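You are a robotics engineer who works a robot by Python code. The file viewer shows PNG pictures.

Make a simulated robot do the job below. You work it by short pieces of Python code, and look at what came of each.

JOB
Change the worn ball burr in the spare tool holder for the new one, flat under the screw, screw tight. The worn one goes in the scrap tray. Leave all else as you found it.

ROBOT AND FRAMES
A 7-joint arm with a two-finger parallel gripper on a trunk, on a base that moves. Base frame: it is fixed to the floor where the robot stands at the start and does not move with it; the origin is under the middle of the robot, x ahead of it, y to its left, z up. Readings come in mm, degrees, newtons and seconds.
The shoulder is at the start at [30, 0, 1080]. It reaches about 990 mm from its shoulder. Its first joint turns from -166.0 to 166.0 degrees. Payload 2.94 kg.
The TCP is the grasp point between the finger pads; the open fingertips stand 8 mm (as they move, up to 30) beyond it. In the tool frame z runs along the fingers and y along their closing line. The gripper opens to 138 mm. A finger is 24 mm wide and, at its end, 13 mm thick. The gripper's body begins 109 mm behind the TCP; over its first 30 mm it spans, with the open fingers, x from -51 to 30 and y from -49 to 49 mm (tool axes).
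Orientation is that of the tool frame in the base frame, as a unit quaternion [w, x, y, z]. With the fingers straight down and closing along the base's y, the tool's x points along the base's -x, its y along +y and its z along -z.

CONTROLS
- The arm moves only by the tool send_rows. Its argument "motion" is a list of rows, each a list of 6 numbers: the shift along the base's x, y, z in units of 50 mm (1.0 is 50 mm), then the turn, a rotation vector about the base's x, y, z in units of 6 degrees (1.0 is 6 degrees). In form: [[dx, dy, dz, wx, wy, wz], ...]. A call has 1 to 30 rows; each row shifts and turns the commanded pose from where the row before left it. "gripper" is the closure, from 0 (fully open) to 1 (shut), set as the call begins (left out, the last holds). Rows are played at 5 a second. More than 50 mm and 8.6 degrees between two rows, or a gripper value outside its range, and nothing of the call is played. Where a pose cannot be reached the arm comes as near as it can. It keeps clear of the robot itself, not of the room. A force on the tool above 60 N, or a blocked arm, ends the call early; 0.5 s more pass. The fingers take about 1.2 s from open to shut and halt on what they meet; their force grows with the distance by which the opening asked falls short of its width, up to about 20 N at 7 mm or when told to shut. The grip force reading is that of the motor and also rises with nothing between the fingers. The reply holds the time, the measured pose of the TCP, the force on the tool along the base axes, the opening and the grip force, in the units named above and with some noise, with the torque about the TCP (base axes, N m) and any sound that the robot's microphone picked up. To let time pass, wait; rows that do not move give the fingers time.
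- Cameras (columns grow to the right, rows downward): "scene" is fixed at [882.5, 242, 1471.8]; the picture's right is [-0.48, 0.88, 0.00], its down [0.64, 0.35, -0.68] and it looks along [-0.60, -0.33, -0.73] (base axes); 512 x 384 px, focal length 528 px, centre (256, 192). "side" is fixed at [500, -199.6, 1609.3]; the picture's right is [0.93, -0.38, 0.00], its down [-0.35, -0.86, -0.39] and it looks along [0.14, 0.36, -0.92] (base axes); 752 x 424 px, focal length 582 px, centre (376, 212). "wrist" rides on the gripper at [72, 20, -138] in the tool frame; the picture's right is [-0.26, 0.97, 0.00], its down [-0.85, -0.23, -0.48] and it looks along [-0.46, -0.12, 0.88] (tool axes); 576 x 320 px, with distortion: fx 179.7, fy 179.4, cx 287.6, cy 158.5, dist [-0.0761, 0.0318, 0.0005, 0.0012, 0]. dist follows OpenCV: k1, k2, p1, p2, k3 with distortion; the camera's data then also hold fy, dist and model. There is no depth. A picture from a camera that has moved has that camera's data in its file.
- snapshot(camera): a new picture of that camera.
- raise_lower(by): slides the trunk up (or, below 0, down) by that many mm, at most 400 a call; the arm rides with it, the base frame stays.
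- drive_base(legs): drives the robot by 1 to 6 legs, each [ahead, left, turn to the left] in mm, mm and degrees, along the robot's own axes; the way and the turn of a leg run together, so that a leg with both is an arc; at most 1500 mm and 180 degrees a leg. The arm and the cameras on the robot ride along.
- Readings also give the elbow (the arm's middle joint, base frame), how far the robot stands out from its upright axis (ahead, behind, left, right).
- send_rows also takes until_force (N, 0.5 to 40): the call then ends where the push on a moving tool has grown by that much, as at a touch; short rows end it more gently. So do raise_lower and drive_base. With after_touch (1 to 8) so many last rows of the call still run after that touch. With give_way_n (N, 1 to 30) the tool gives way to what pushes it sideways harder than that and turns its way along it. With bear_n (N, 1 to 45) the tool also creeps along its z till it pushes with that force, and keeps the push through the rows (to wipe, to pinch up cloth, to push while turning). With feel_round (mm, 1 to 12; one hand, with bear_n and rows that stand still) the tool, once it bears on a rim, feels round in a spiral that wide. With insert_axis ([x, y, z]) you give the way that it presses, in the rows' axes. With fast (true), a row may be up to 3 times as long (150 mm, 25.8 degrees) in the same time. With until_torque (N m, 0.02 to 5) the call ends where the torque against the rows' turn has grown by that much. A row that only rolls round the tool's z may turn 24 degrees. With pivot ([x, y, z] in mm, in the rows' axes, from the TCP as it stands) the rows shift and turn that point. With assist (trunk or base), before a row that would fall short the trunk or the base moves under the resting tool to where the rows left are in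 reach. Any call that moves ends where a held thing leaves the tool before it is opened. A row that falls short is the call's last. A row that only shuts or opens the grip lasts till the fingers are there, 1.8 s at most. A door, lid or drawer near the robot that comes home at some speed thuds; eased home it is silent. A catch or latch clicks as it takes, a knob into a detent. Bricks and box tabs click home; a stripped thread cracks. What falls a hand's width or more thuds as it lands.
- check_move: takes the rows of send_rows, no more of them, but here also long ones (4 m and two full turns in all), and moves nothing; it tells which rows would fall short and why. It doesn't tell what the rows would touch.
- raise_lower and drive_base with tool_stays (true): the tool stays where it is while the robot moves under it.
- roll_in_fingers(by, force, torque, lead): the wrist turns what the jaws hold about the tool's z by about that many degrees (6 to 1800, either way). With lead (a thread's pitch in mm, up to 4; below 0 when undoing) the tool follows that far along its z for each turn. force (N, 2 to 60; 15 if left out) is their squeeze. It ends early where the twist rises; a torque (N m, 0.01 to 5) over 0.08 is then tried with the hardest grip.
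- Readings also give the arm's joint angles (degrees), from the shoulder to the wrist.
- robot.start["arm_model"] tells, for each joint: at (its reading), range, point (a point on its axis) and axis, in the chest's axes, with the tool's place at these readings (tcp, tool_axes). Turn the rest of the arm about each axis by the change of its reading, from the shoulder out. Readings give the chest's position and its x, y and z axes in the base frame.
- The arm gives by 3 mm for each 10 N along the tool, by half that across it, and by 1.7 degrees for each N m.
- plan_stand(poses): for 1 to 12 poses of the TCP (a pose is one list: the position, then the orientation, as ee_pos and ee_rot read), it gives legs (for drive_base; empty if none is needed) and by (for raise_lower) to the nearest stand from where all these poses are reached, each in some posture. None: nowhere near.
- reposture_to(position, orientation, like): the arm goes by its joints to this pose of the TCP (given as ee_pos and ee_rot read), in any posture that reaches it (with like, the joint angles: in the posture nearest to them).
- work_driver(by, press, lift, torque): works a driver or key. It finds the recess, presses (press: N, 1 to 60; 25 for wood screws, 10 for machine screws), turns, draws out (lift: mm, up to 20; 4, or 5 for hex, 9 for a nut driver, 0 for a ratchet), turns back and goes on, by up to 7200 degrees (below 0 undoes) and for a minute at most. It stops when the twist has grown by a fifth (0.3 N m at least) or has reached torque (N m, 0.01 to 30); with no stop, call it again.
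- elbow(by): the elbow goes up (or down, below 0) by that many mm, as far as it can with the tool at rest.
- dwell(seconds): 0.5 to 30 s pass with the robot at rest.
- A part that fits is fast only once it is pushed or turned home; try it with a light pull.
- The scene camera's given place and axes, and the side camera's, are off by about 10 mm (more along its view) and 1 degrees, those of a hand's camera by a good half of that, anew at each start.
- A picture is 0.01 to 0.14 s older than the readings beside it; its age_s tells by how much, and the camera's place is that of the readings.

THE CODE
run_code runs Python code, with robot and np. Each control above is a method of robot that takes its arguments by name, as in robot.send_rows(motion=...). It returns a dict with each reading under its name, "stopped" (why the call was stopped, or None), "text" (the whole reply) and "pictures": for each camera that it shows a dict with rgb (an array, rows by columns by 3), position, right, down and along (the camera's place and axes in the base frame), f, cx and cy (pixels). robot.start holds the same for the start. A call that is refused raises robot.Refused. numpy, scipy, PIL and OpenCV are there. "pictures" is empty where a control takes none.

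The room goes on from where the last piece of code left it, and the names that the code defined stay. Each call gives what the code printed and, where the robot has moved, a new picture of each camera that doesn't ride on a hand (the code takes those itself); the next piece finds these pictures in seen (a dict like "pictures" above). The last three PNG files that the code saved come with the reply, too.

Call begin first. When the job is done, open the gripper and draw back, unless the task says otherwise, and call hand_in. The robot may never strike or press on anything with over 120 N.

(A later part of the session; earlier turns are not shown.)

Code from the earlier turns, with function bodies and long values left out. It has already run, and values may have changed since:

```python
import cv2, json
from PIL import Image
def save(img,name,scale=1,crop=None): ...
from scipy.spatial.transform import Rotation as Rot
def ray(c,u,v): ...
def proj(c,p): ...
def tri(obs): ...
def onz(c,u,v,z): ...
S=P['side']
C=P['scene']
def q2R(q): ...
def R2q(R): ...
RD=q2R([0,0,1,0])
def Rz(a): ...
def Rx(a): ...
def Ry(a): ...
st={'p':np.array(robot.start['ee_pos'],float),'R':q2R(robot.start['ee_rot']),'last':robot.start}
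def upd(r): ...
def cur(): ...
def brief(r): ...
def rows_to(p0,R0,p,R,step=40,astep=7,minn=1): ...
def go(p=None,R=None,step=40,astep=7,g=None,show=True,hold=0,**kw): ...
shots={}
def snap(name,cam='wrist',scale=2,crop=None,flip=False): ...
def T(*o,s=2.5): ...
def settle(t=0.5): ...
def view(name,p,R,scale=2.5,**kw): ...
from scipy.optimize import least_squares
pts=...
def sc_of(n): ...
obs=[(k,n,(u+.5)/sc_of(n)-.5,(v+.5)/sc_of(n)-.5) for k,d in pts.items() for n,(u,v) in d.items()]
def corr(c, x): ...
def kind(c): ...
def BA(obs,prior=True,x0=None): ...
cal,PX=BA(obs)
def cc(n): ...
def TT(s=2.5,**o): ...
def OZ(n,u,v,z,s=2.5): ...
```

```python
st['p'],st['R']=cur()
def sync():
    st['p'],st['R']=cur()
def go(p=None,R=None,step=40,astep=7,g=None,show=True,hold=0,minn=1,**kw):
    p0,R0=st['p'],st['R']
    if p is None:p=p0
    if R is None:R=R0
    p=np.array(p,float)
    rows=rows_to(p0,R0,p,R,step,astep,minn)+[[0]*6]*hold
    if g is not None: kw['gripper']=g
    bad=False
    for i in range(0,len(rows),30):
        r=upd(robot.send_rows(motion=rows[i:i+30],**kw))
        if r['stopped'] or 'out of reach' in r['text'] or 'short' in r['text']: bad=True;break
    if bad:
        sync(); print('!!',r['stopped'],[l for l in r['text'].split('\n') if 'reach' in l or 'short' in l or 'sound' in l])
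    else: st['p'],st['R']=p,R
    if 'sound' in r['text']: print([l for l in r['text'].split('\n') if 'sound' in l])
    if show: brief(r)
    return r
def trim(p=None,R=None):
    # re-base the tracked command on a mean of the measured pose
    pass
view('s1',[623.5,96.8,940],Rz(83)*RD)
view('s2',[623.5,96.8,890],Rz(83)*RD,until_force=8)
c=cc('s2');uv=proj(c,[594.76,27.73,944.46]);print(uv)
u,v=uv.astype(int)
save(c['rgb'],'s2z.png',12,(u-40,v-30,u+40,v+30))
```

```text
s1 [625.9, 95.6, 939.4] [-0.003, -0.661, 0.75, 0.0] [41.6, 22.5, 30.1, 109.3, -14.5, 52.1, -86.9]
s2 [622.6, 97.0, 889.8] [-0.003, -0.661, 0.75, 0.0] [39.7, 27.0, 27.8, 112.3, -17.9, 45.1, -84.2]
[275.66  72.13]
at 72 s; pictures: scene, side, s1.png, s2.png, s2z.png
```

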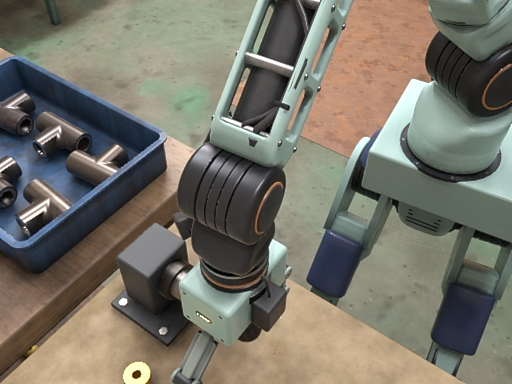

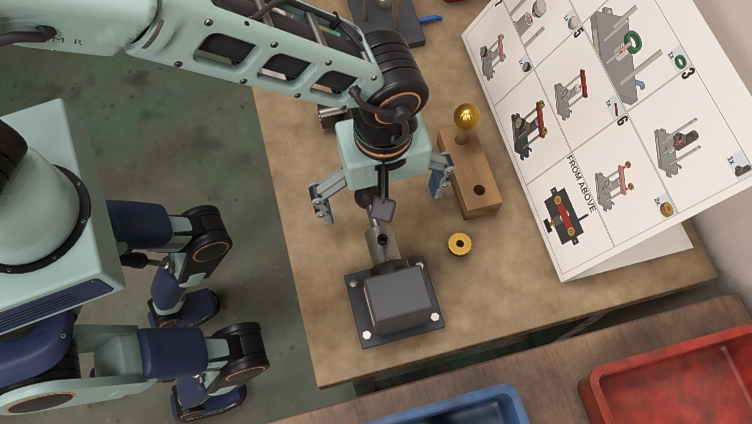

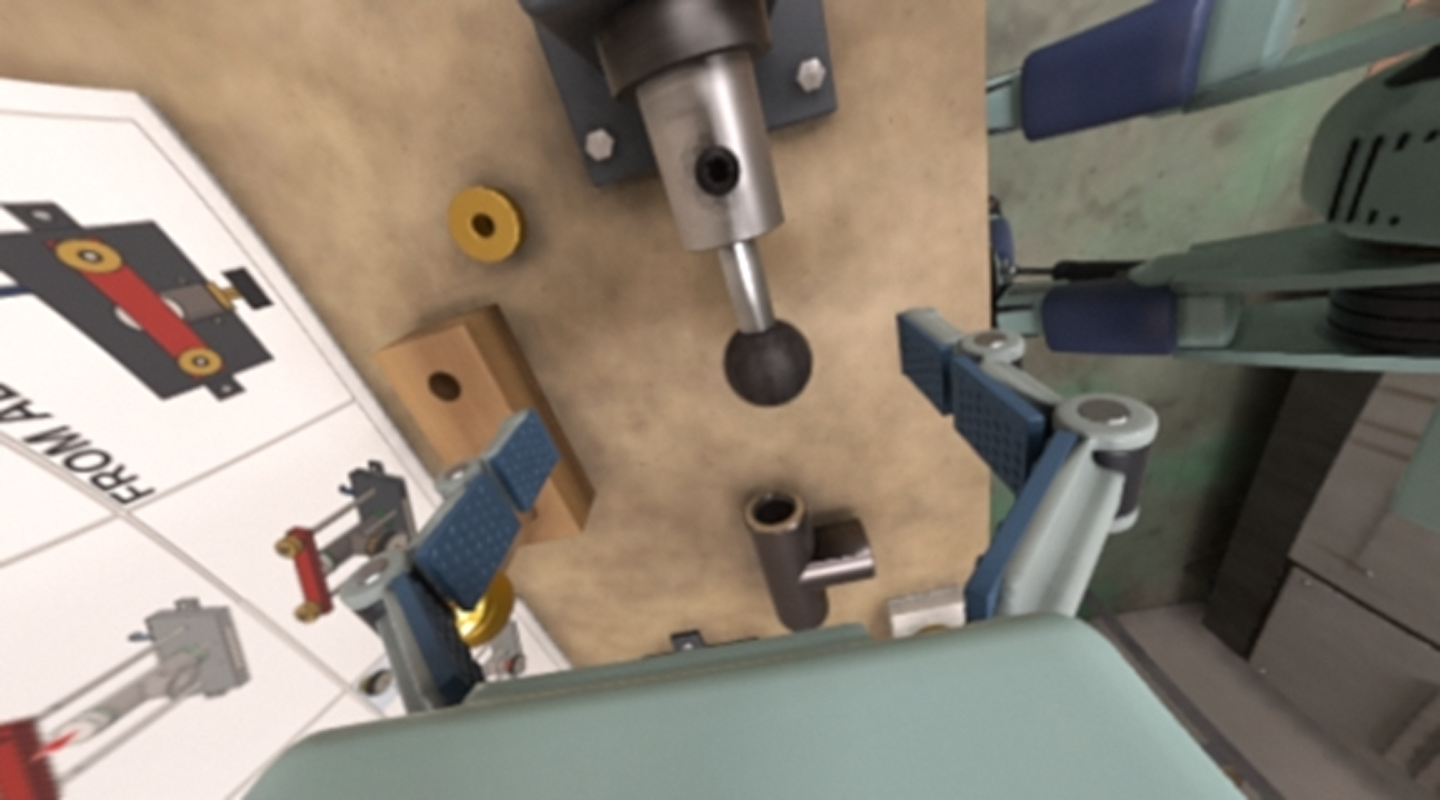

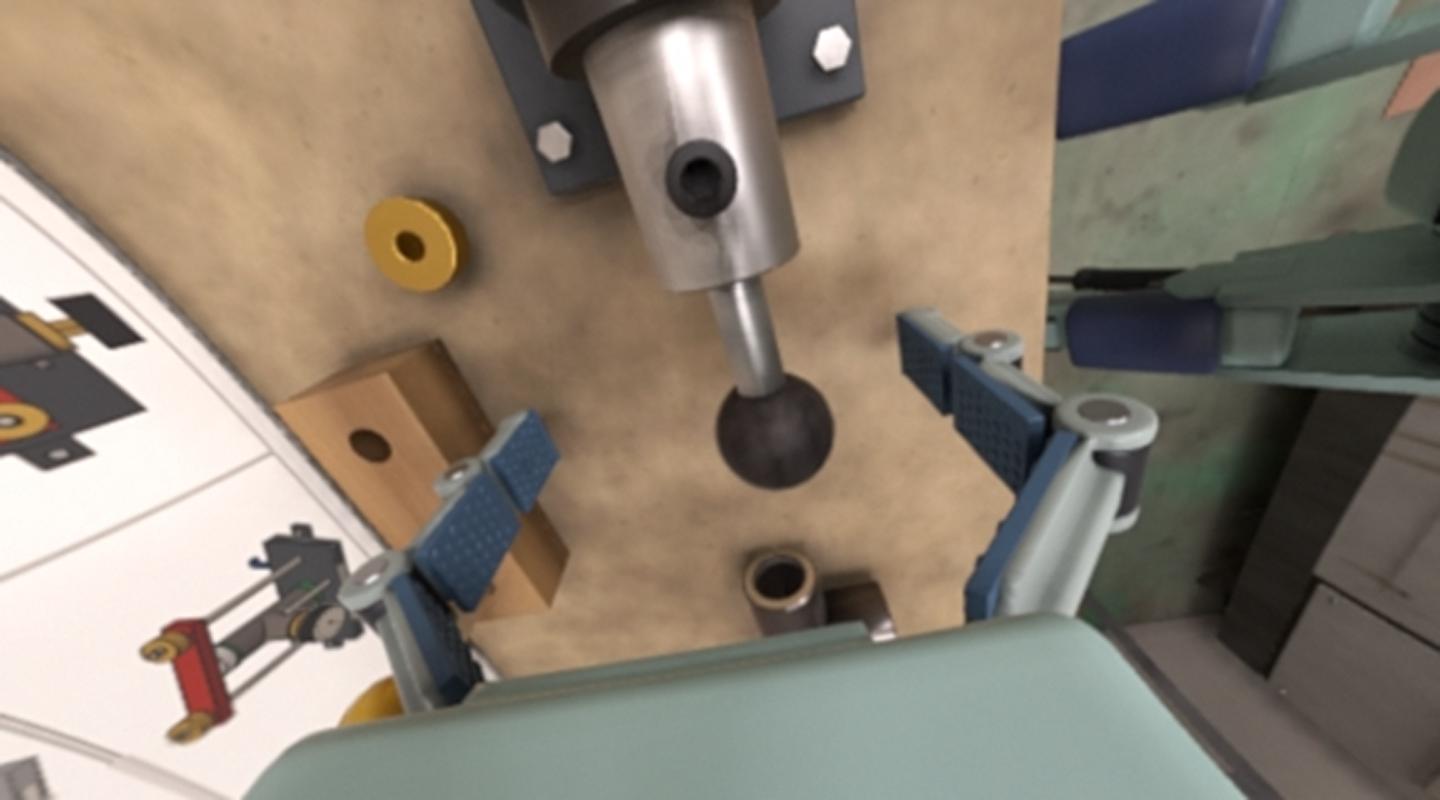

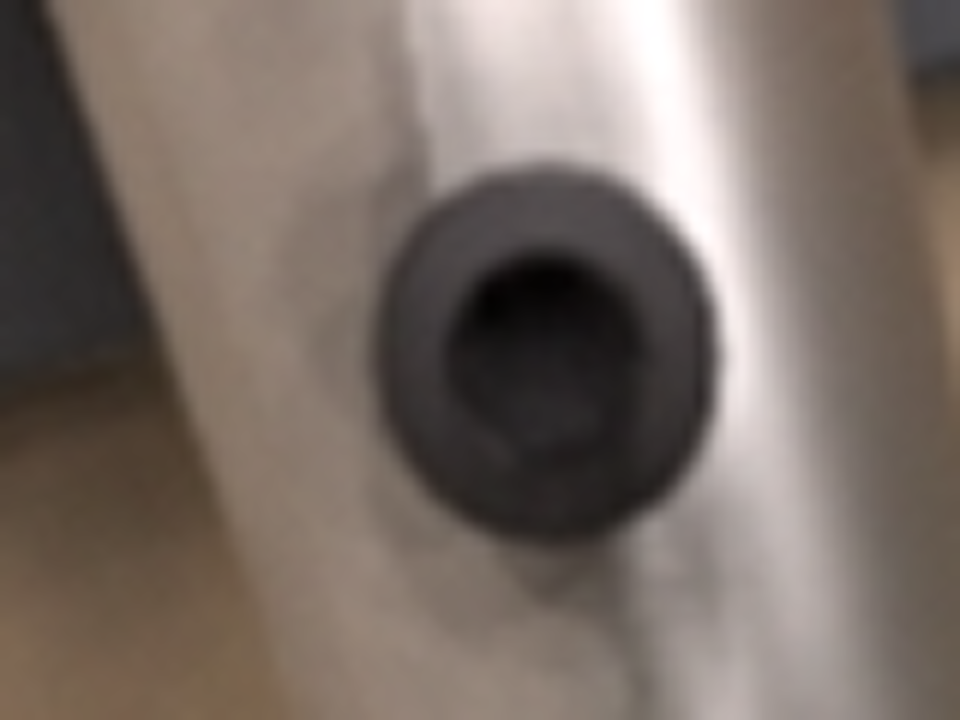

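```python
def snapavg(name,n=6,scale=2.5,cam='wrist',savefile=True):
    acc=[]
    for i in range(n):
        r=robot.snapshot(camera=cam); c=dict(r['pictures'][cam]); acc.append(c['rgb'].astype(float))
    c['rgbf']=np.mean(acc,0); c['rgb']=np.clip(c['rgbf']+.5,0,255).astype(np.uint8); c['ee']=cur(); c['noise']=float(np.std(acc,0).mean())
    shots[name]=c
    if savefile: save(c['rgb'],name+'.png',scale)
    return c
def rect(c,centre,ex,ey,half,res=0.05,gray=False):
    hx,hy=(half,half) if np.isscalar(half) else half
    xs=np.arange(-hx,hx,res);ys=np.arange(-hy,hy,res)
    X,Y=np.meshgrid(xs,ys)
    Pw=np.array(centre)[None,:]+X.reshape(-1,1)*np.array(ex)+Y.reshape(-1,1)*np.array(ey)
    uv=proj(c,Pw).reshape(X.shape+(2,)).astype(np.float32)
    im=c.get('rgbf',c['rgb']).astype(np.float32)
    return cv2.remap(im,uv[...,0],uv[...,1],cv2.INTER_CUBIC)
def gam(a,lo=0,hi=110,g=1): return (np.clip((a-lo)/(hi-lo),0,1)**g*255).astype(np.uint8)
ims=[]
for i,p in enumerate([[622,97,880],[622,85,882],[610,105,882]]):
    go(p,Rz(83)*RD,until_force=8,show=False);settle()
    c=snapavg('s%d'%(3+i),savefile=False);print(c['noise'],cur()[0])
    ims.append(gam(rect(cc(c),[593,27.5,944.5],[0,-1,0],[-1,0,0],10)))
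Image.fromarray(np.hstack(ims)).save('hex.png')
```

```text
4.8934806730781135 [621.3  97.7 878.5]
5.360317987051897 [621.   85.9 880.4]
2.4664374005803484 [610.  105.9 880.6]
at 76 s; pictures: scene, side, hex.png
```

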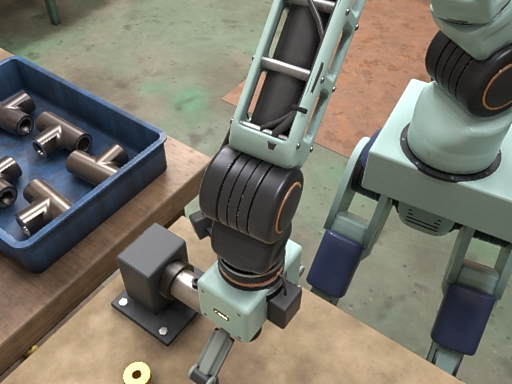

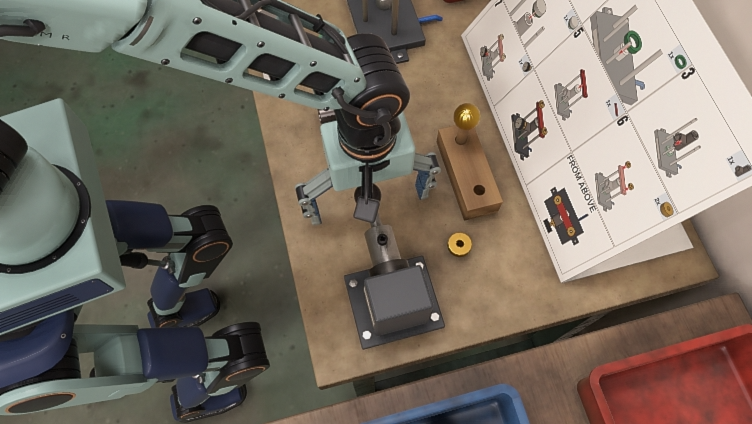

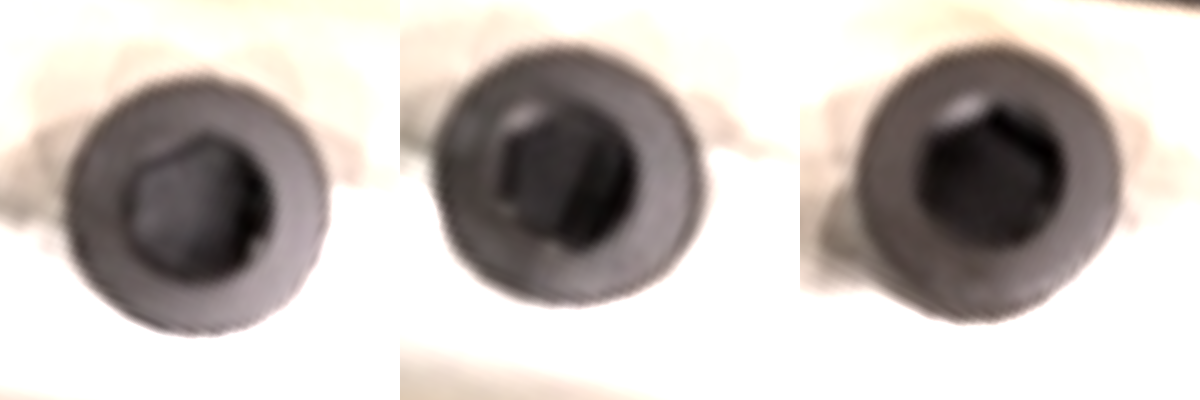

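```python
for n in ['s3','s4','s5']: save(shots[n]['rgb'],n+'.png',2.5)
```

```text
at 76 s; pictures: s3.png, s4.png, s5.png
```

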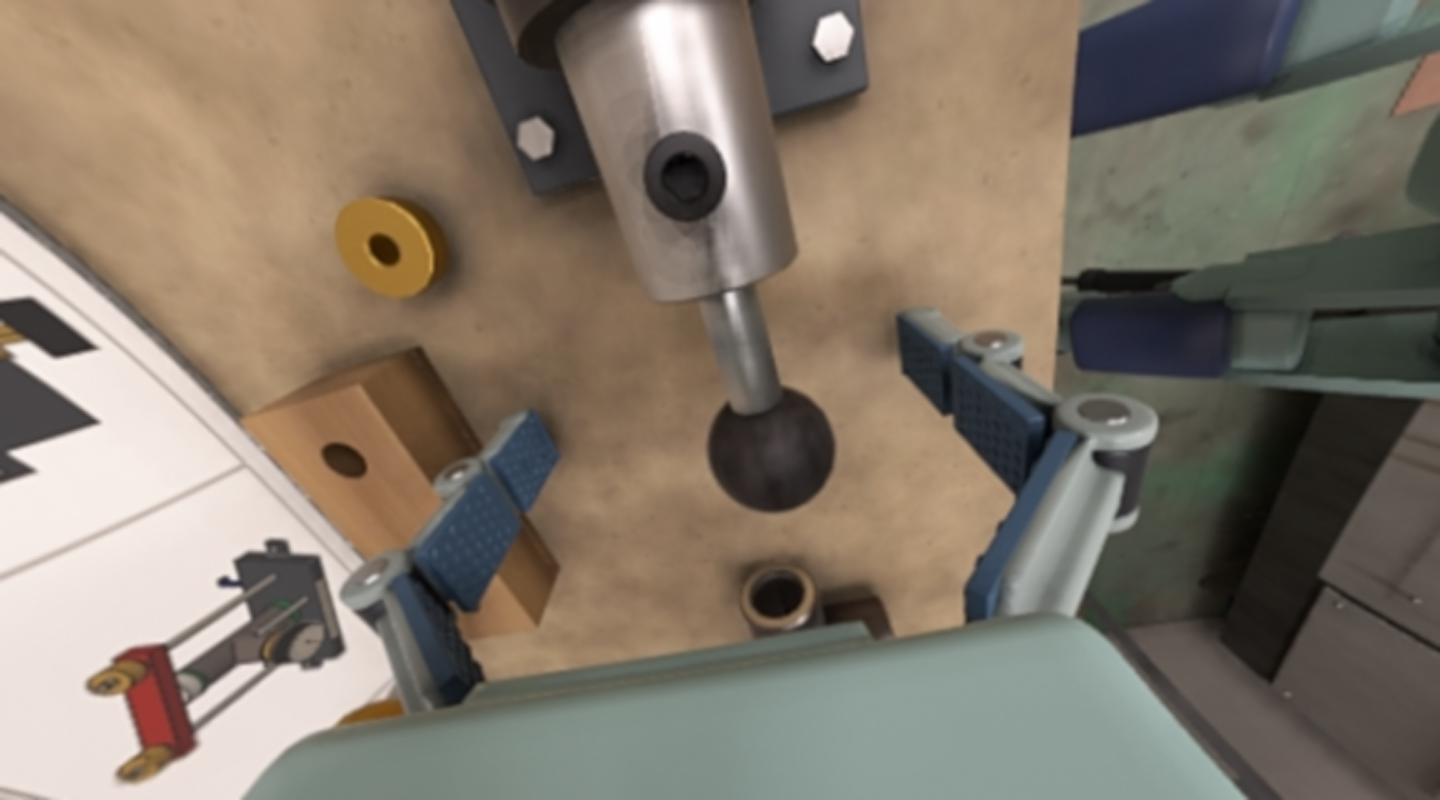

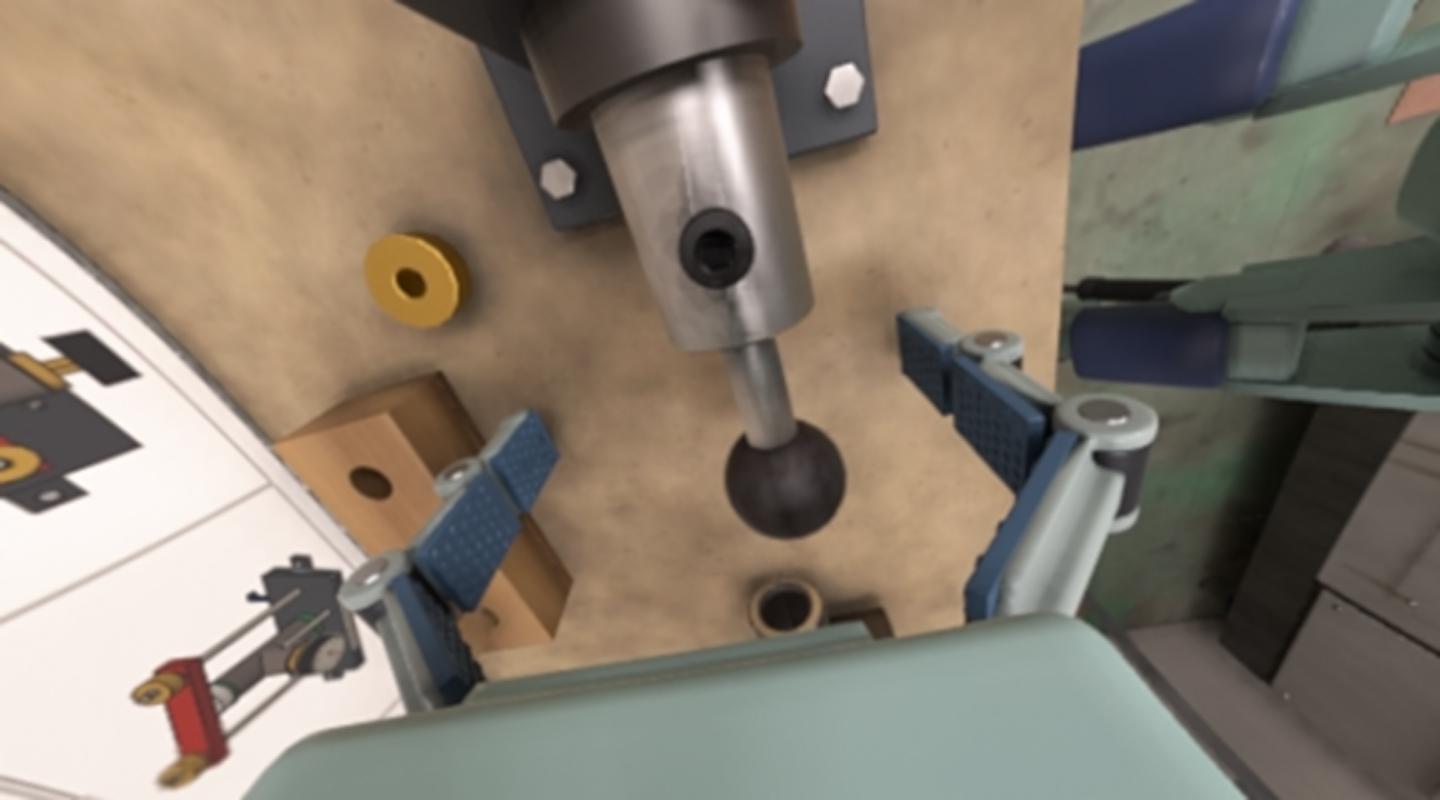

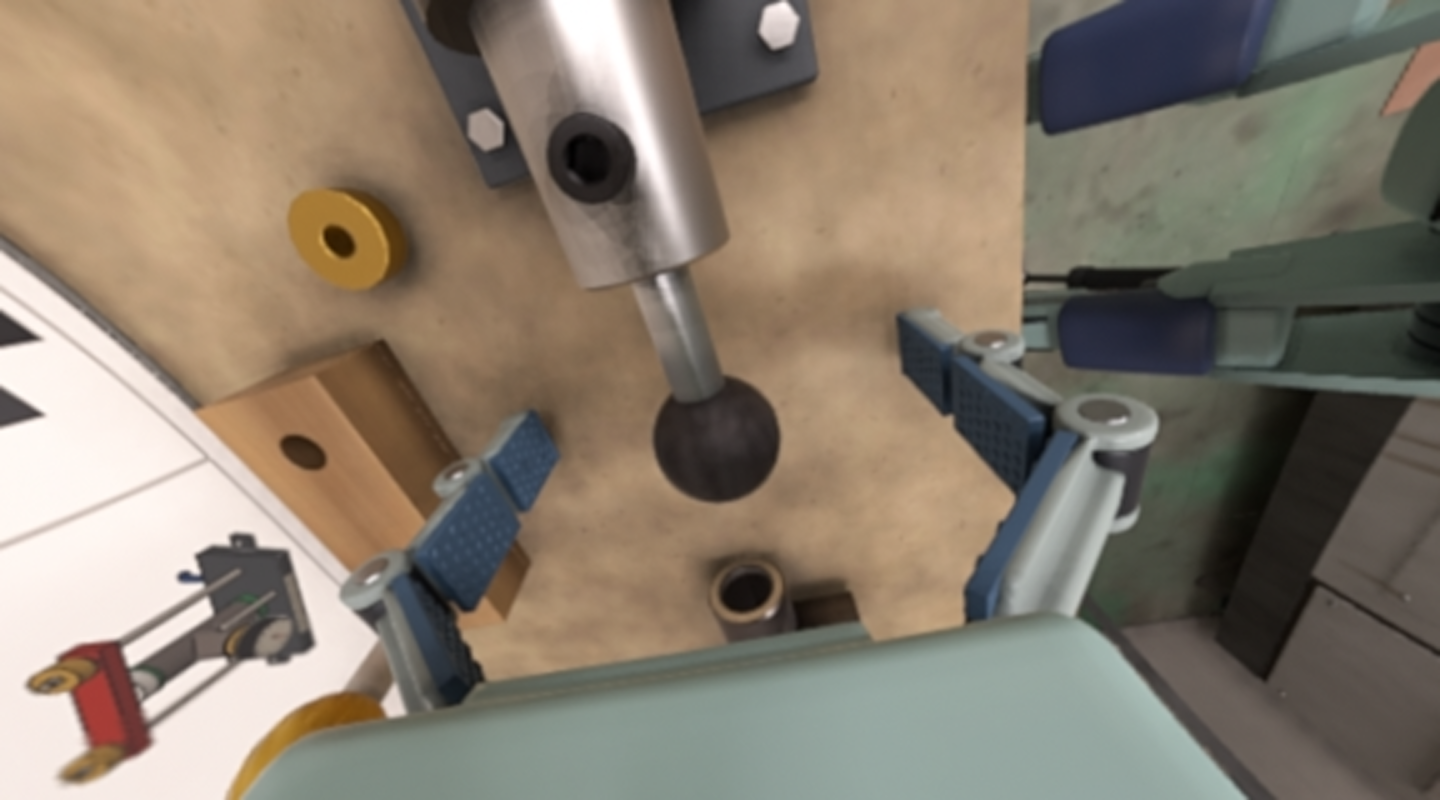

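```python
add={
'ball':dict(s1=(768,362),s2=(775,430),s3=(771.5,448.5),s4=(785.5,478),s5=(716.5,438.5)),
'nut':dict(s1=(483,225),s2=(410,246),s3=(383,249),s4=(410,283),s5=(339,241)),
'bhole':dict(s1=(444,385),s2=(370,445),s3=(345,460),s4=(371,483),s5=(303,452)),
'boltA':dict(s1=(811,74),s2=(832,48),s3=(833,37),s4=(845,85),s5=(779,25)),
'boltC':dict(s1=(599,144),s2=(555,142),s3=(536,138),s4=(558,178),s5=(486,130)),
'bd1':dict(s1=(135,91)),
'screw':dict(s1=(717,171),s2=(702,179),s3=(685,177),s4=(716,248),s5=(589,156),c4=(569,177),c5=(693,60),c10=(672,356),c11=(692,293),side0=(765,478),scene0=(492,706),c2=(737,412),c9=(762,467)),
'blkA':dict(s1=(463,321),s2=(385,373),s3=(359,383),s4=(388,412),s5=(316,375),c6=(277,71),side0=(932,425)),
'blkB':dict(s1=(375,354),s2=(276,405),s3=(243,419),s4=(277,445),s5=(197,411),c6=(280,153),side0=(1004,402)),
}
for k,d in add.items(): pts.setdefault(k,{}).update(d)
for k in ['blkA','blkB']: pts[k].pop('c6');pts[k].pop('side0')
obs=[(k,n,(u+.5)/sc_of(n)-.5,(v+.5)/sc_of(n)-.5) for k,d in pts.items() for n,(u,v) in d.items()]
def pert(c,x):
    # world shift + rotation about a point 270mm behind the TCP
    p,R=c['ee']; o=p-R.apply([0,0,270]); Q=Rot.from_rotvec(x[3:],degrees=True)
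    d=dict(c); d['position']=o+Q.apply(np.array(c['position'])-o)+x[:3]
    for k in ['right','down','along']: d[k]=Q.apply(c[k])
    return d
def BA2(obs,sp=0.6,sr=0.12,spx=0.25):
    names=sorted(set(o[0] for o in obs)); idx={k:i for i,k in enumerate(names)}
    X0=np.array([tri([(cc(n),u,v) for kk,n,u,v in obs if kk==k])[0] for k in names])
    by={}
    for k,n,u,v in obs: by.setdefault(n,[]).append((idx[k],u,v))
    by={n:np.array(v) for n,v in by.items()}
    wn=[n for n in by if kind(shots[n])==0]; nw=len(wn)
    def f(x):
        V=x[18:18+6*nw].reshape(-1,6);X=x[18+6*nw:].reshape(-1,3);res=[]
        for n,a in by.items():
            c=shots[n];k=kind(c);c=corr(c,x[6*k:6*k+6])
            if k==0: c=pert(c,V[wn.index(n)])
            res.append((proj(c,X[a[:,0].astype(int)])-a[:,1:]).ravel()/spx)
        res.append(x[:18]/np.r_[[5]*3,[.6]*3,[12]*3,[1]*3,[12]*3,[1]*3])
        res.append((V/np.r_[[sp]*3,[sr]*3]).ravel())
        return np.concatenate(res)
    s=least_squares(f,np.r_[cal.ravel(),np.zeros(6*nw),X0.ravel()],loss='soft_l1',f_scale=2)
    r=f(s.x)[:-18-6*nw]*spx
    print('rms',np.sqrt((r**2).mean()),'n',len(r)//2)
    V=dict(zip(wn,s.x[18:18+6*nw].reshape(-1,6)))
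    i=0
    for n,a in by.items():
        e=r[i:i+2*len(a)].reshape(-1,2);i+=2*len(a)
        print(n,V.get(n),np.sqrt((e**2).mean()).round(2),[ (names[int(j)],ee.round(1).tolist()) for j,ee in zip(a[:,0],e) if np.abs(ee).max()>0.7])
    cov=np.linalg.inv(s.jac.T@s.jac)
    print('sd',np.sqrt(np.diag(cov))[:6])
    return s.x[:18].reshape(3,6),dict(zip(names,s.x[18+6*nw:].reshape(-1,3))),V
cal,PX,VV=BA2(obs)
print(cal)
for k,v in PX.items(): print(k,v)
```

```text
rms 0.23253305476111819 n 159
c2 [-0.28 -0.3  -0.68 -0.03  0.06 -0.  ] 0.27 [('corner', [0.7, -0.3])]
c4 [-0.25  0.31  0.16  0.08  0.03 -0.08] 0.21 []
c5 [ 0.13 -0.28  0.33  0.04 -0.05 -0.01] 0.17 []
c7 [ 0.45  0.11 -1.24 -0.03 -0.03 -0.12] 0.25 []
c8 [-0.37  0.55  0.64  0.21 -0.02  0.03] 0.29 []
c9 [-0.23 -0.24 -0.5  -0.1  -0.07  0.02] 0.27 []
c10 [-0.16 -0.04 -0.74 -0.07  0.01  0.09] 0.19 []
c11 [ 0.35 -0.44 -0.    0.02 -0.07 -0.  ] 0.29 [('corner', [-0.7, -0.0])]
b1 [ 0.1   0.59  0.35 -0.03  0.03  0.07] 0.19 []
side0 None 0.26 [('corner', [-0.0, -0.9])]
scene0 None 0.18 []
s1 [-0.34 -0.13  0.77  0.04  0.01  0.1 ] 0.32 [('blkA', [-0.0, 1.1])]
s2 [ 1.02 -0.28  0.27 -0.03  0.06  0.07] 0.24 []
s3 [ 0.92  0.24  0.09  0.02 -0.02  0.08] 0.14 []
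s4 [-0.41 -0.94 -0.28  0.01 -0.03  0.  ] 0.14 []
s5 [-0.23  0.8   0.08 -0.25 -0.   -0.03] 0.2 []
c6 [-0.28  0.02  0.4   0.    0.13 -0.12] 0.23 []
sd [0.4  0.76 1.26 0.06 0.09 0.14]
[[ 2.88  1.04 -5.28  0.39 -0.26  0.66]
 [-2.09  0.26  4.12  0.35 -0.21  0.32]
 [16.74 -0.37 13.02  0.63  0.17 -0.23]]
ball [603.63  99.7  919.12]
bd1 [800.17 -89.61 866.02]
bd2 [852.74 323.97 867.43]
bench2 [ 348.31 -107.32  876.22]
bhole [749.2   60.18 896.04]
blkA [722.55  39.19 894.62]
blkB [769.01  33.29 895.84]
boltA [547.13  10.91 871.86]
boltB [538.11 -58.34 871.83]
boltC [636.23  -0.45 871.6 ]
boltD [627.   -70.06 871.35]
corner [460.16 -92.09 858.78]
cornerL [560.02 694.48 860.42]
fbolt [748.2  324.55 865.86]
gold [759.96 139.52 955.97]
nut [698.04   6.6  876.43]
ring [657.91 391.71 866.17]
screw [594.79  28.04 944.79]
at 76 s; pictures: none, as the robot has not moved
```

```python
def cv_(n): return pert(cc(n),VV[n]) if n in VV else cc(n)
th=np.radians(7.35); AX=np.array([np.sin(th),np.cos(th),0]); AN=np.array([np.cos(th),-np.sin(th),0]); UP=np.array([0,0,1.])
SCREW=PX['screw'].copy(); BALL=PX['ball'].copy()
def grid(im,half,res,step=10):
    hx,hy=half; im=np.ascontiguousarray(np.clip(im,0,255).astype(np.uint8))
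    for x in np.arange(-int(hx/step)*step,hx,step):
        u=int(round((x+hx)/res)); im[::6,u]=(0,255,0); cv2.putText(im,str(int(x)),(u+2,12),0,0.4,(255,255,0),1)
    for y in np.arange(-int(hy/step)*step,hy,step):
        v=int(round((y+hy)/res)); im[v,::6]=(0,255,0); cv2.putText(im,str(int(y)),(2,v-2),0,0.4,(255,255,0),1)
    return im
c0=np.array([SCREW[0],SCREW[1],919.1])+AX*40
ims=[grid(rect(cv_(n),c0,AX,AN,(65,25),0.1),(65,25),0.1) for n in ['s3','c9']]
Image.fromarray(np.vstack(ims)).save('r1.png')
c0=np.array([SCREW[0],SCREW[1],919.1])
ims=[grid(rect(cv_(n),c0,AX,-UP,(110,45),0.17),(110,45),0.17) for n in ['c8','scene0']]
Image.fromarray(np.vstack(ims)).save('r2.png')
print((BALL-SCREW)@AX,(BALL-SCREW)@AN)
print('housing top',TT(c7=(503,323),c8=(568,350),c10=(501,346),c11=(702,80)),TT(c7=(585,308),c8=(674,315),c10=(580,322),c11=(731,187)))
```

```text
72.19967831268029 -0.3941011851482326
housing top (array([549.  , -63.69, 950.74]), [0.32, 1.13, 1.03, 1.1]) (array([555.04, -13.28, 948.8 ]), [0.83, 0.38, 1.29, 1.37])
at 76 s; pictures: r1.png, r2.png
```

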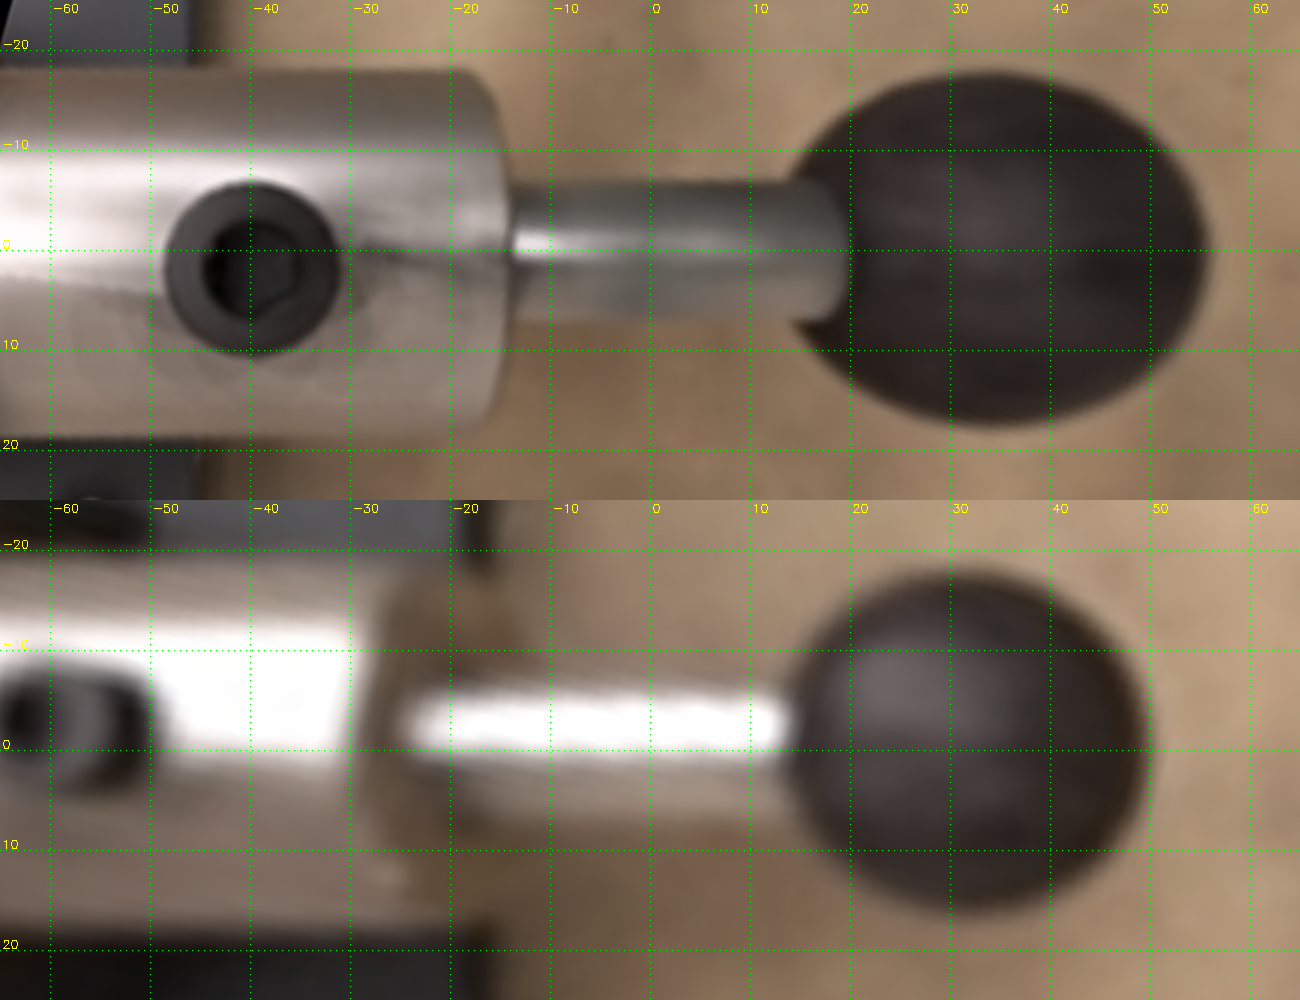

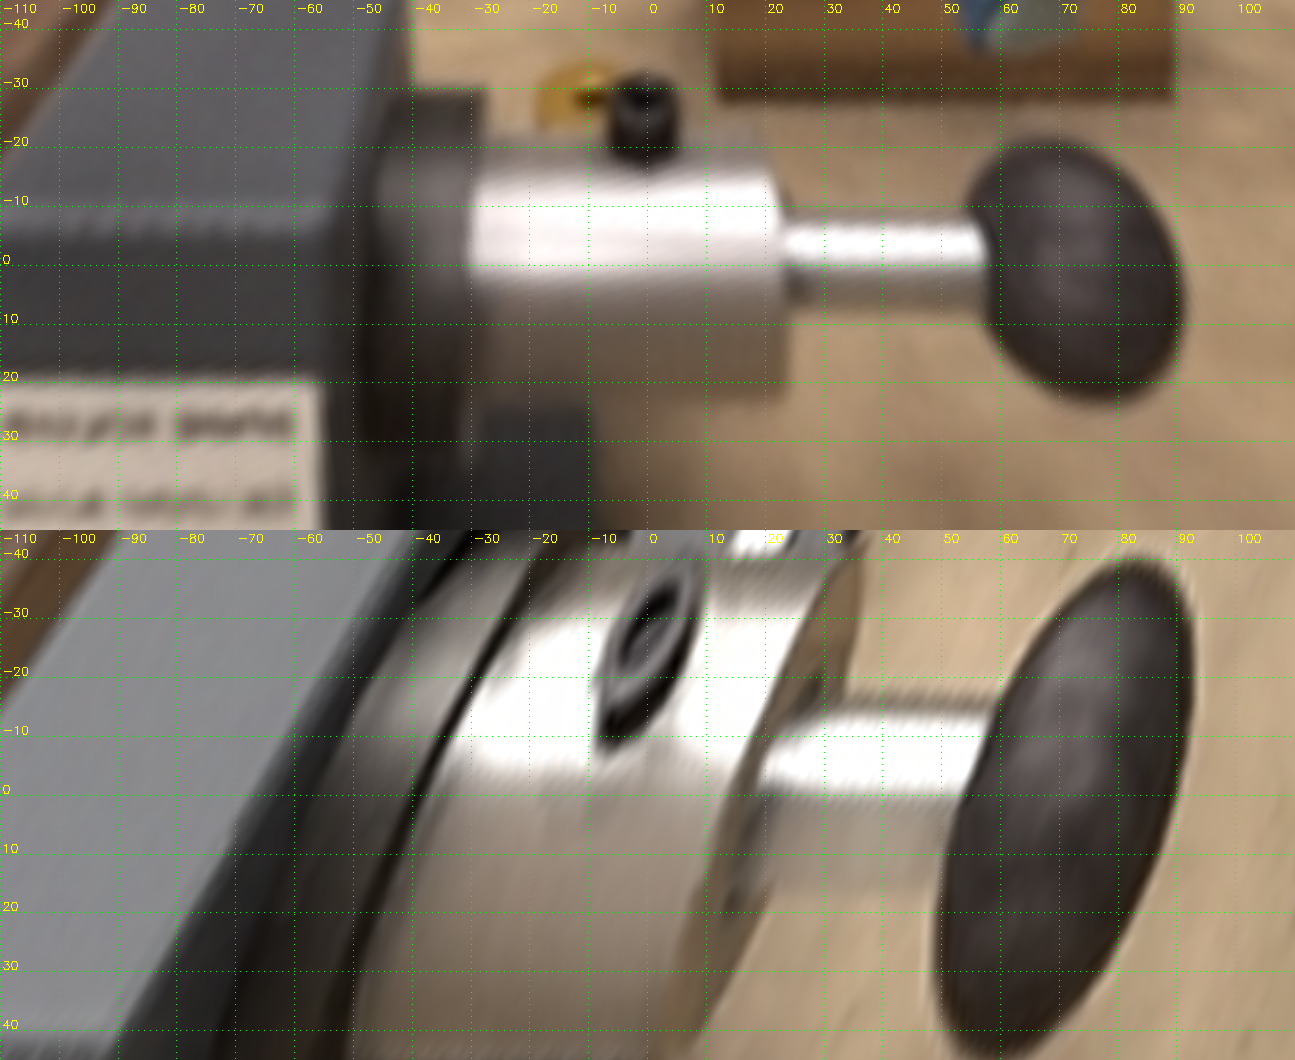

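```python
go([610,105,1000],Rz(83)*RD,show=False)
go([560,150,1090],Rz(40)*RD,show=False)
go([540,330,1090],Rz(-20)*RD,show=False)
for g in [0.5,0.7,0.8,0.9,1.0]:
    r=go(g=g,hold=3,show=False); print(g,r['opening'],r['gripper_force'])
    if g in(0.8,1.0): snapavg('g%d'%(g*10),n=2)
print(r['text'])
KT=np.array([627.1,543.4,862]);KC=np.array([650.3,632.9,862]);KU=(KT-KC)/np.linalg.norm(KT-KC)
yawk=np.degrees(np.arctan2(KU[1],KU[0]));print(yawk)
Rk=Rz(yawk)*RD;print(Rk.as_matrix())
pk=KC+KU*32
print(robot.check_move(motion=rows_to(st['p'],st['R'],[pk[0],pk[1],1060],Rk)+[[0,0,-3.4,0,0,0]])['text'])
```

```text
!! stopped in row 7: the arm was blocked (arm near the robot's body); the commanded pose is now the measured one []
0.5 69.1 0.0
0.7 41.5 0.0
0.8 27.1 0.0
0.9 13.3 0.1
1.0 0.0 14.5
time: 88.5
ee_pos: [546.3, 257.6, 1087.1]
ee_rot: [-0.002, -0.036, 0.999, -0.001]
wrist_force: [0.2, -1.4, -0.1]
mean force: [-0.01, -0.01, -0.31]
ft_torque: [0.0, -0.02, -0.01]
opening: 0.0
gripper_force: 14.5
joint angles: [6.1, -4.0, 10.8, 112.9, 0.6, 71.3, 0.5]
elbow: [207.2, 231.0, 1439.5]
joints allow a turn about the tool's z of: [30.0, -170.0]
trunk travel left (down, up): [-300.0, 153.0]
robot x, y, heading: [172.3, 227.3, -0.0]
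stands out: [431.0, 283.0, 283.0, 283.0]
chest position: [168.2, 226.5, 1080.6]
chest axes: [[1.0, 0.0015, 0.0], [-0.0015, 1.0, 0.0], [0.0, 0.0, 1.0]]
stops so far: 1
-104.53223336665104
[[ 0.25  0.97  0.  ]
 [ 0.97 -0.25  0.  ]
 [ 0.    0.   -1.  ]]
every row is in reach
at 89 s; pictures: scene, side, g8.png, g10.png
```

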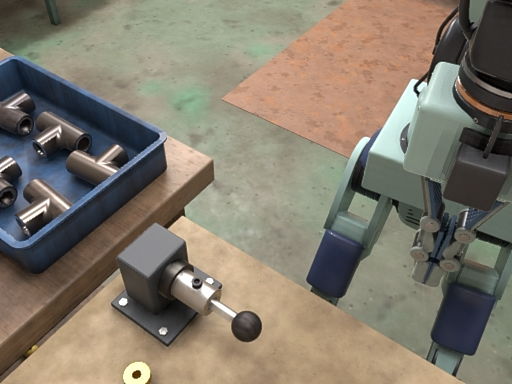

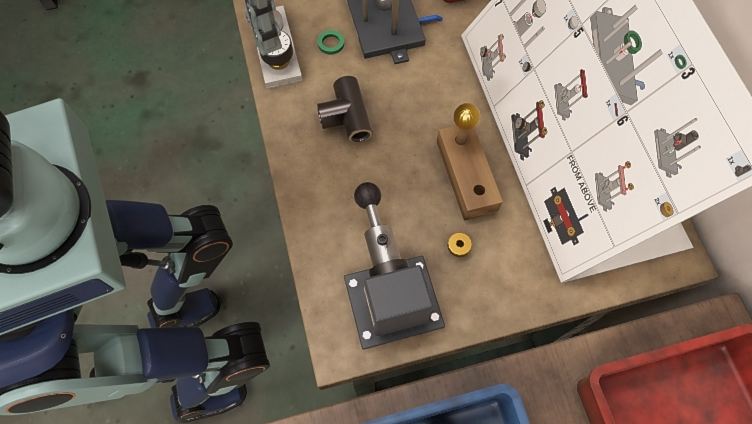

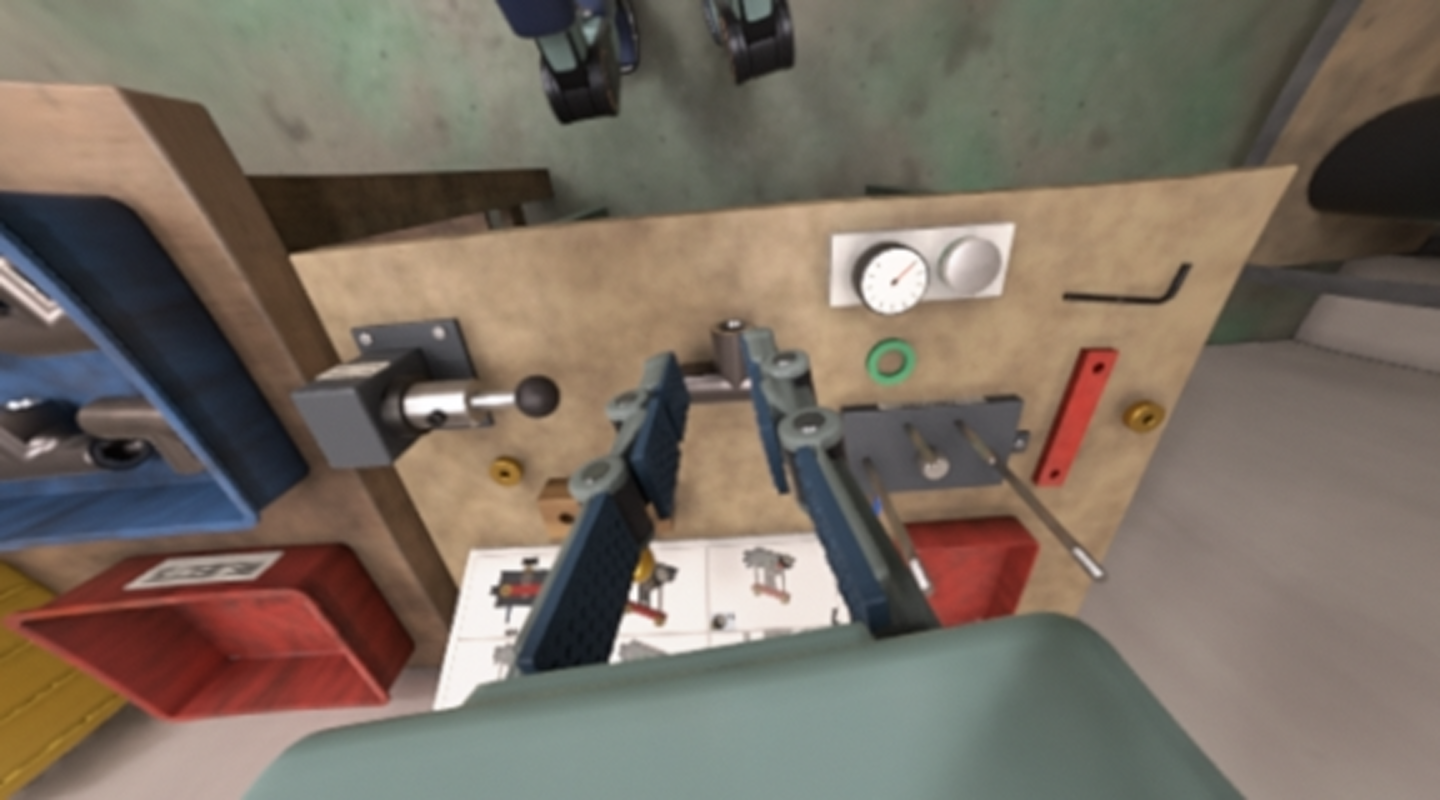

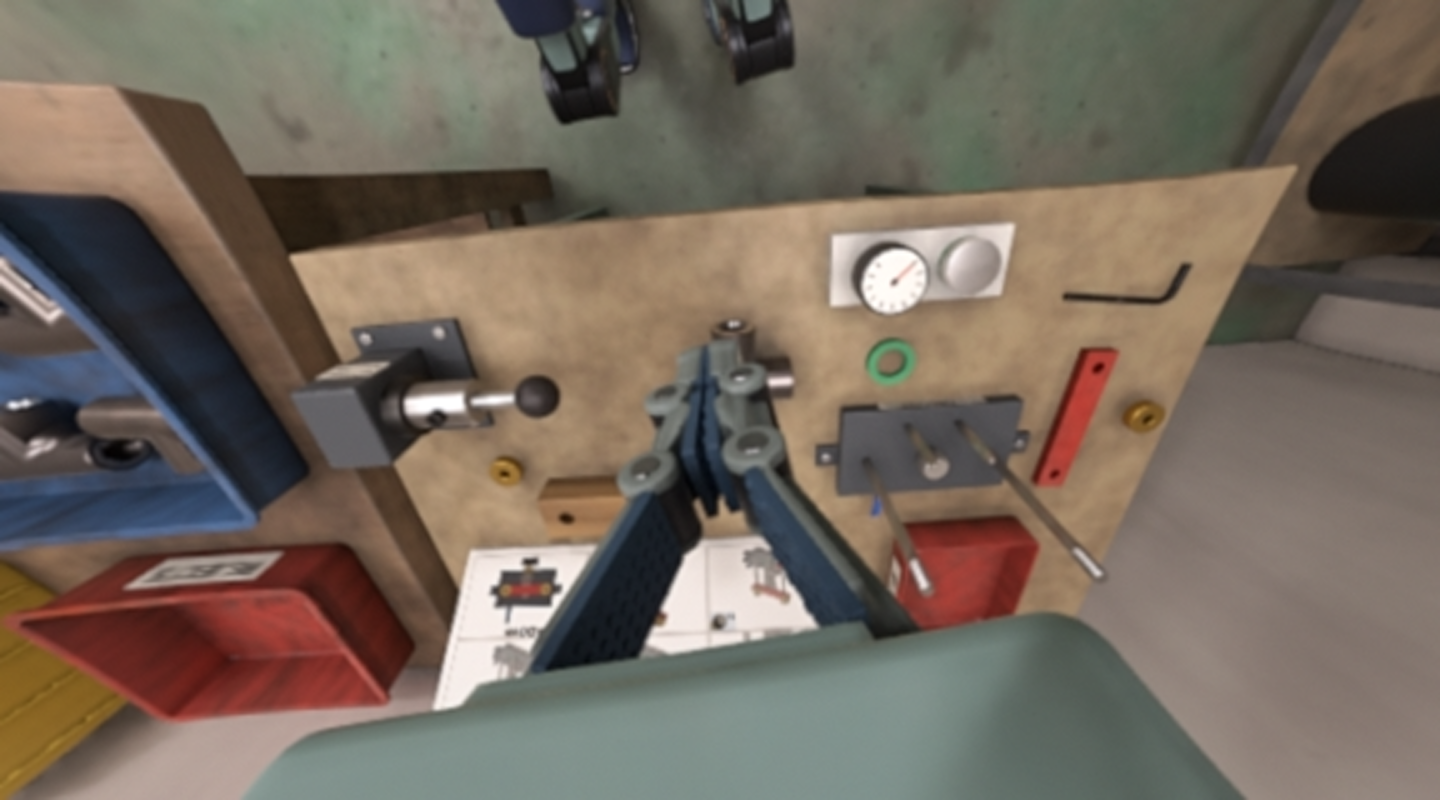

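```python
sync()
go([620,330,1100],RD,g=0.8,show=False)
r=go([620,590,1100],Rz(-40)*RD,show=False)
r=go([pk[0],pk[1],1080],Rk);print(r['joint angles'])
view('k2',[pk[0],pk[1],930],Rk,until_force=8)
```

```text
t 93.8 pos [643.0, 601.5, 1079.9] rot [-0.001, 0.79, 0.613, -0.001] F [-0.2, 1.1, 0.2] T [0.03, -0.01, 0.0] open 28.0 gf 0.0 stop None
[-38.0, 34.4, 3.9, 62.1, -2.1, 83.8, 145.9]
k2 [642.9, 603.5, 931.4] [-0.001, 0.79, 0.614, -0.002] [-37.2, 40.1, 4.7, 77.7, -3.3, 62.6, 146.7]
at 101 s; pictures: scene, side, k2.png
```

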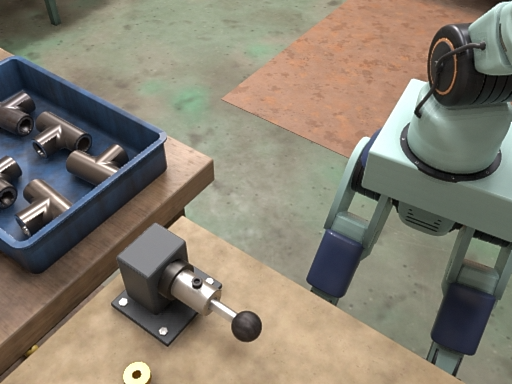

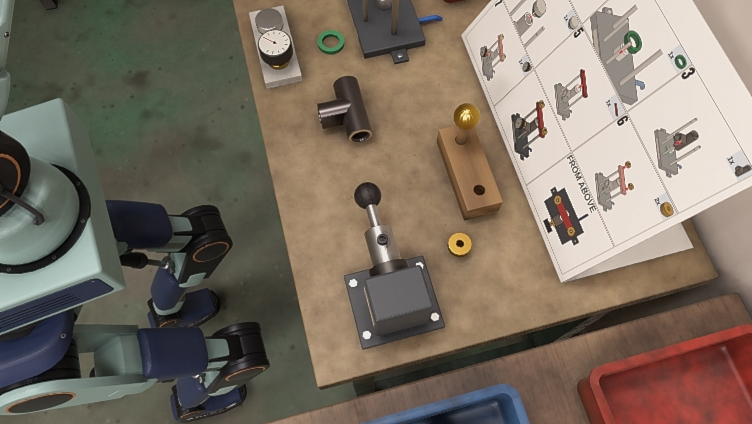

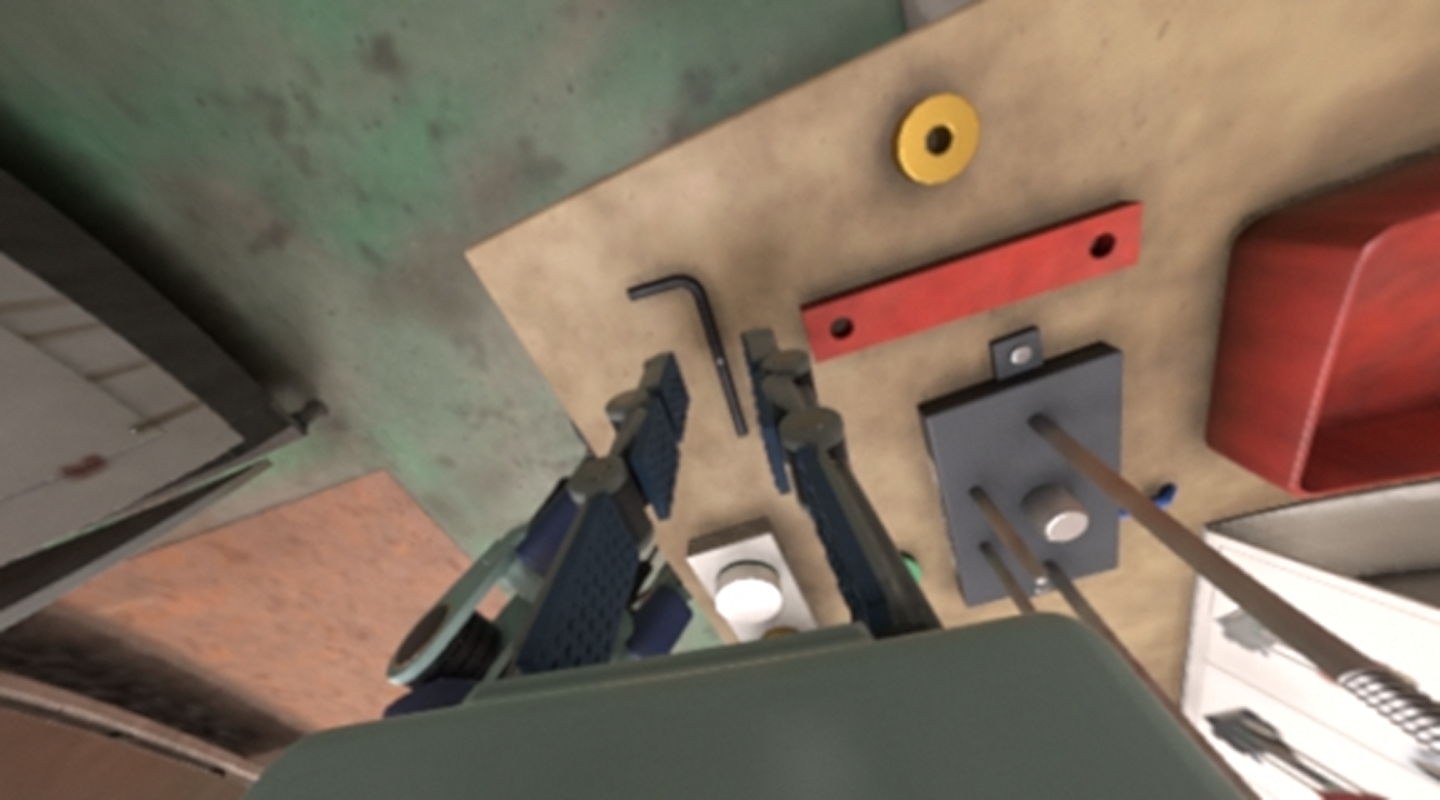

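```python
a=OZ('k2',742,435,862.5);b=OZ('k2',701,298,862.5);c_=OZ('k2',628,294,862.5);d=OZ('k2',678,281,862.5)
print(a,b,c_,d)
print(TT(k1=(641,347.5),k2=(742,435),b1=(960,257)),TT(k1=(805,288),k2=(628,294),b1=(1069,218)))
u_=(a-b)/np.linalg.norm(a-b);print(np.degrees(np.arctan2(u_[1],u_[0])))
n_=np.array([-u_[1],u_[0],0]);print('lateral of planned',(pk-b)@n_, 'measured tcp',(cur()[0]-b)@n_)
go([pk[0],pk[1],900],Rk,g=0.86,until_force=5)
snapavg('k3',n=3)
```

```text
[624.67 543.85 862.5 ] [645.3  621.78 862.5 ] [616.26 641.1  862.5 ] [640.21 634.23 862.5 ]
(array([626.56, 543.47, 863.33]), [0.3, 1.87, 1.72]) (array([617.78, 640.34, 863.31]), [0.27, 1.5, 1.31])
-104.82789184875182
lateral of planned 2.1527279238393504 measured tcp 2.3579714100719324
t 102.2 pos [644.2, 603.3, 902.5] rot [-0.001, 0.79, 0.614, -0.002] F [0.1, -0.4, 0.2] T [0.01, 0.01, 0.0] open 19.0 gf 0.0 stop None
at 102 s; pictures: scene, side, k3.png
```

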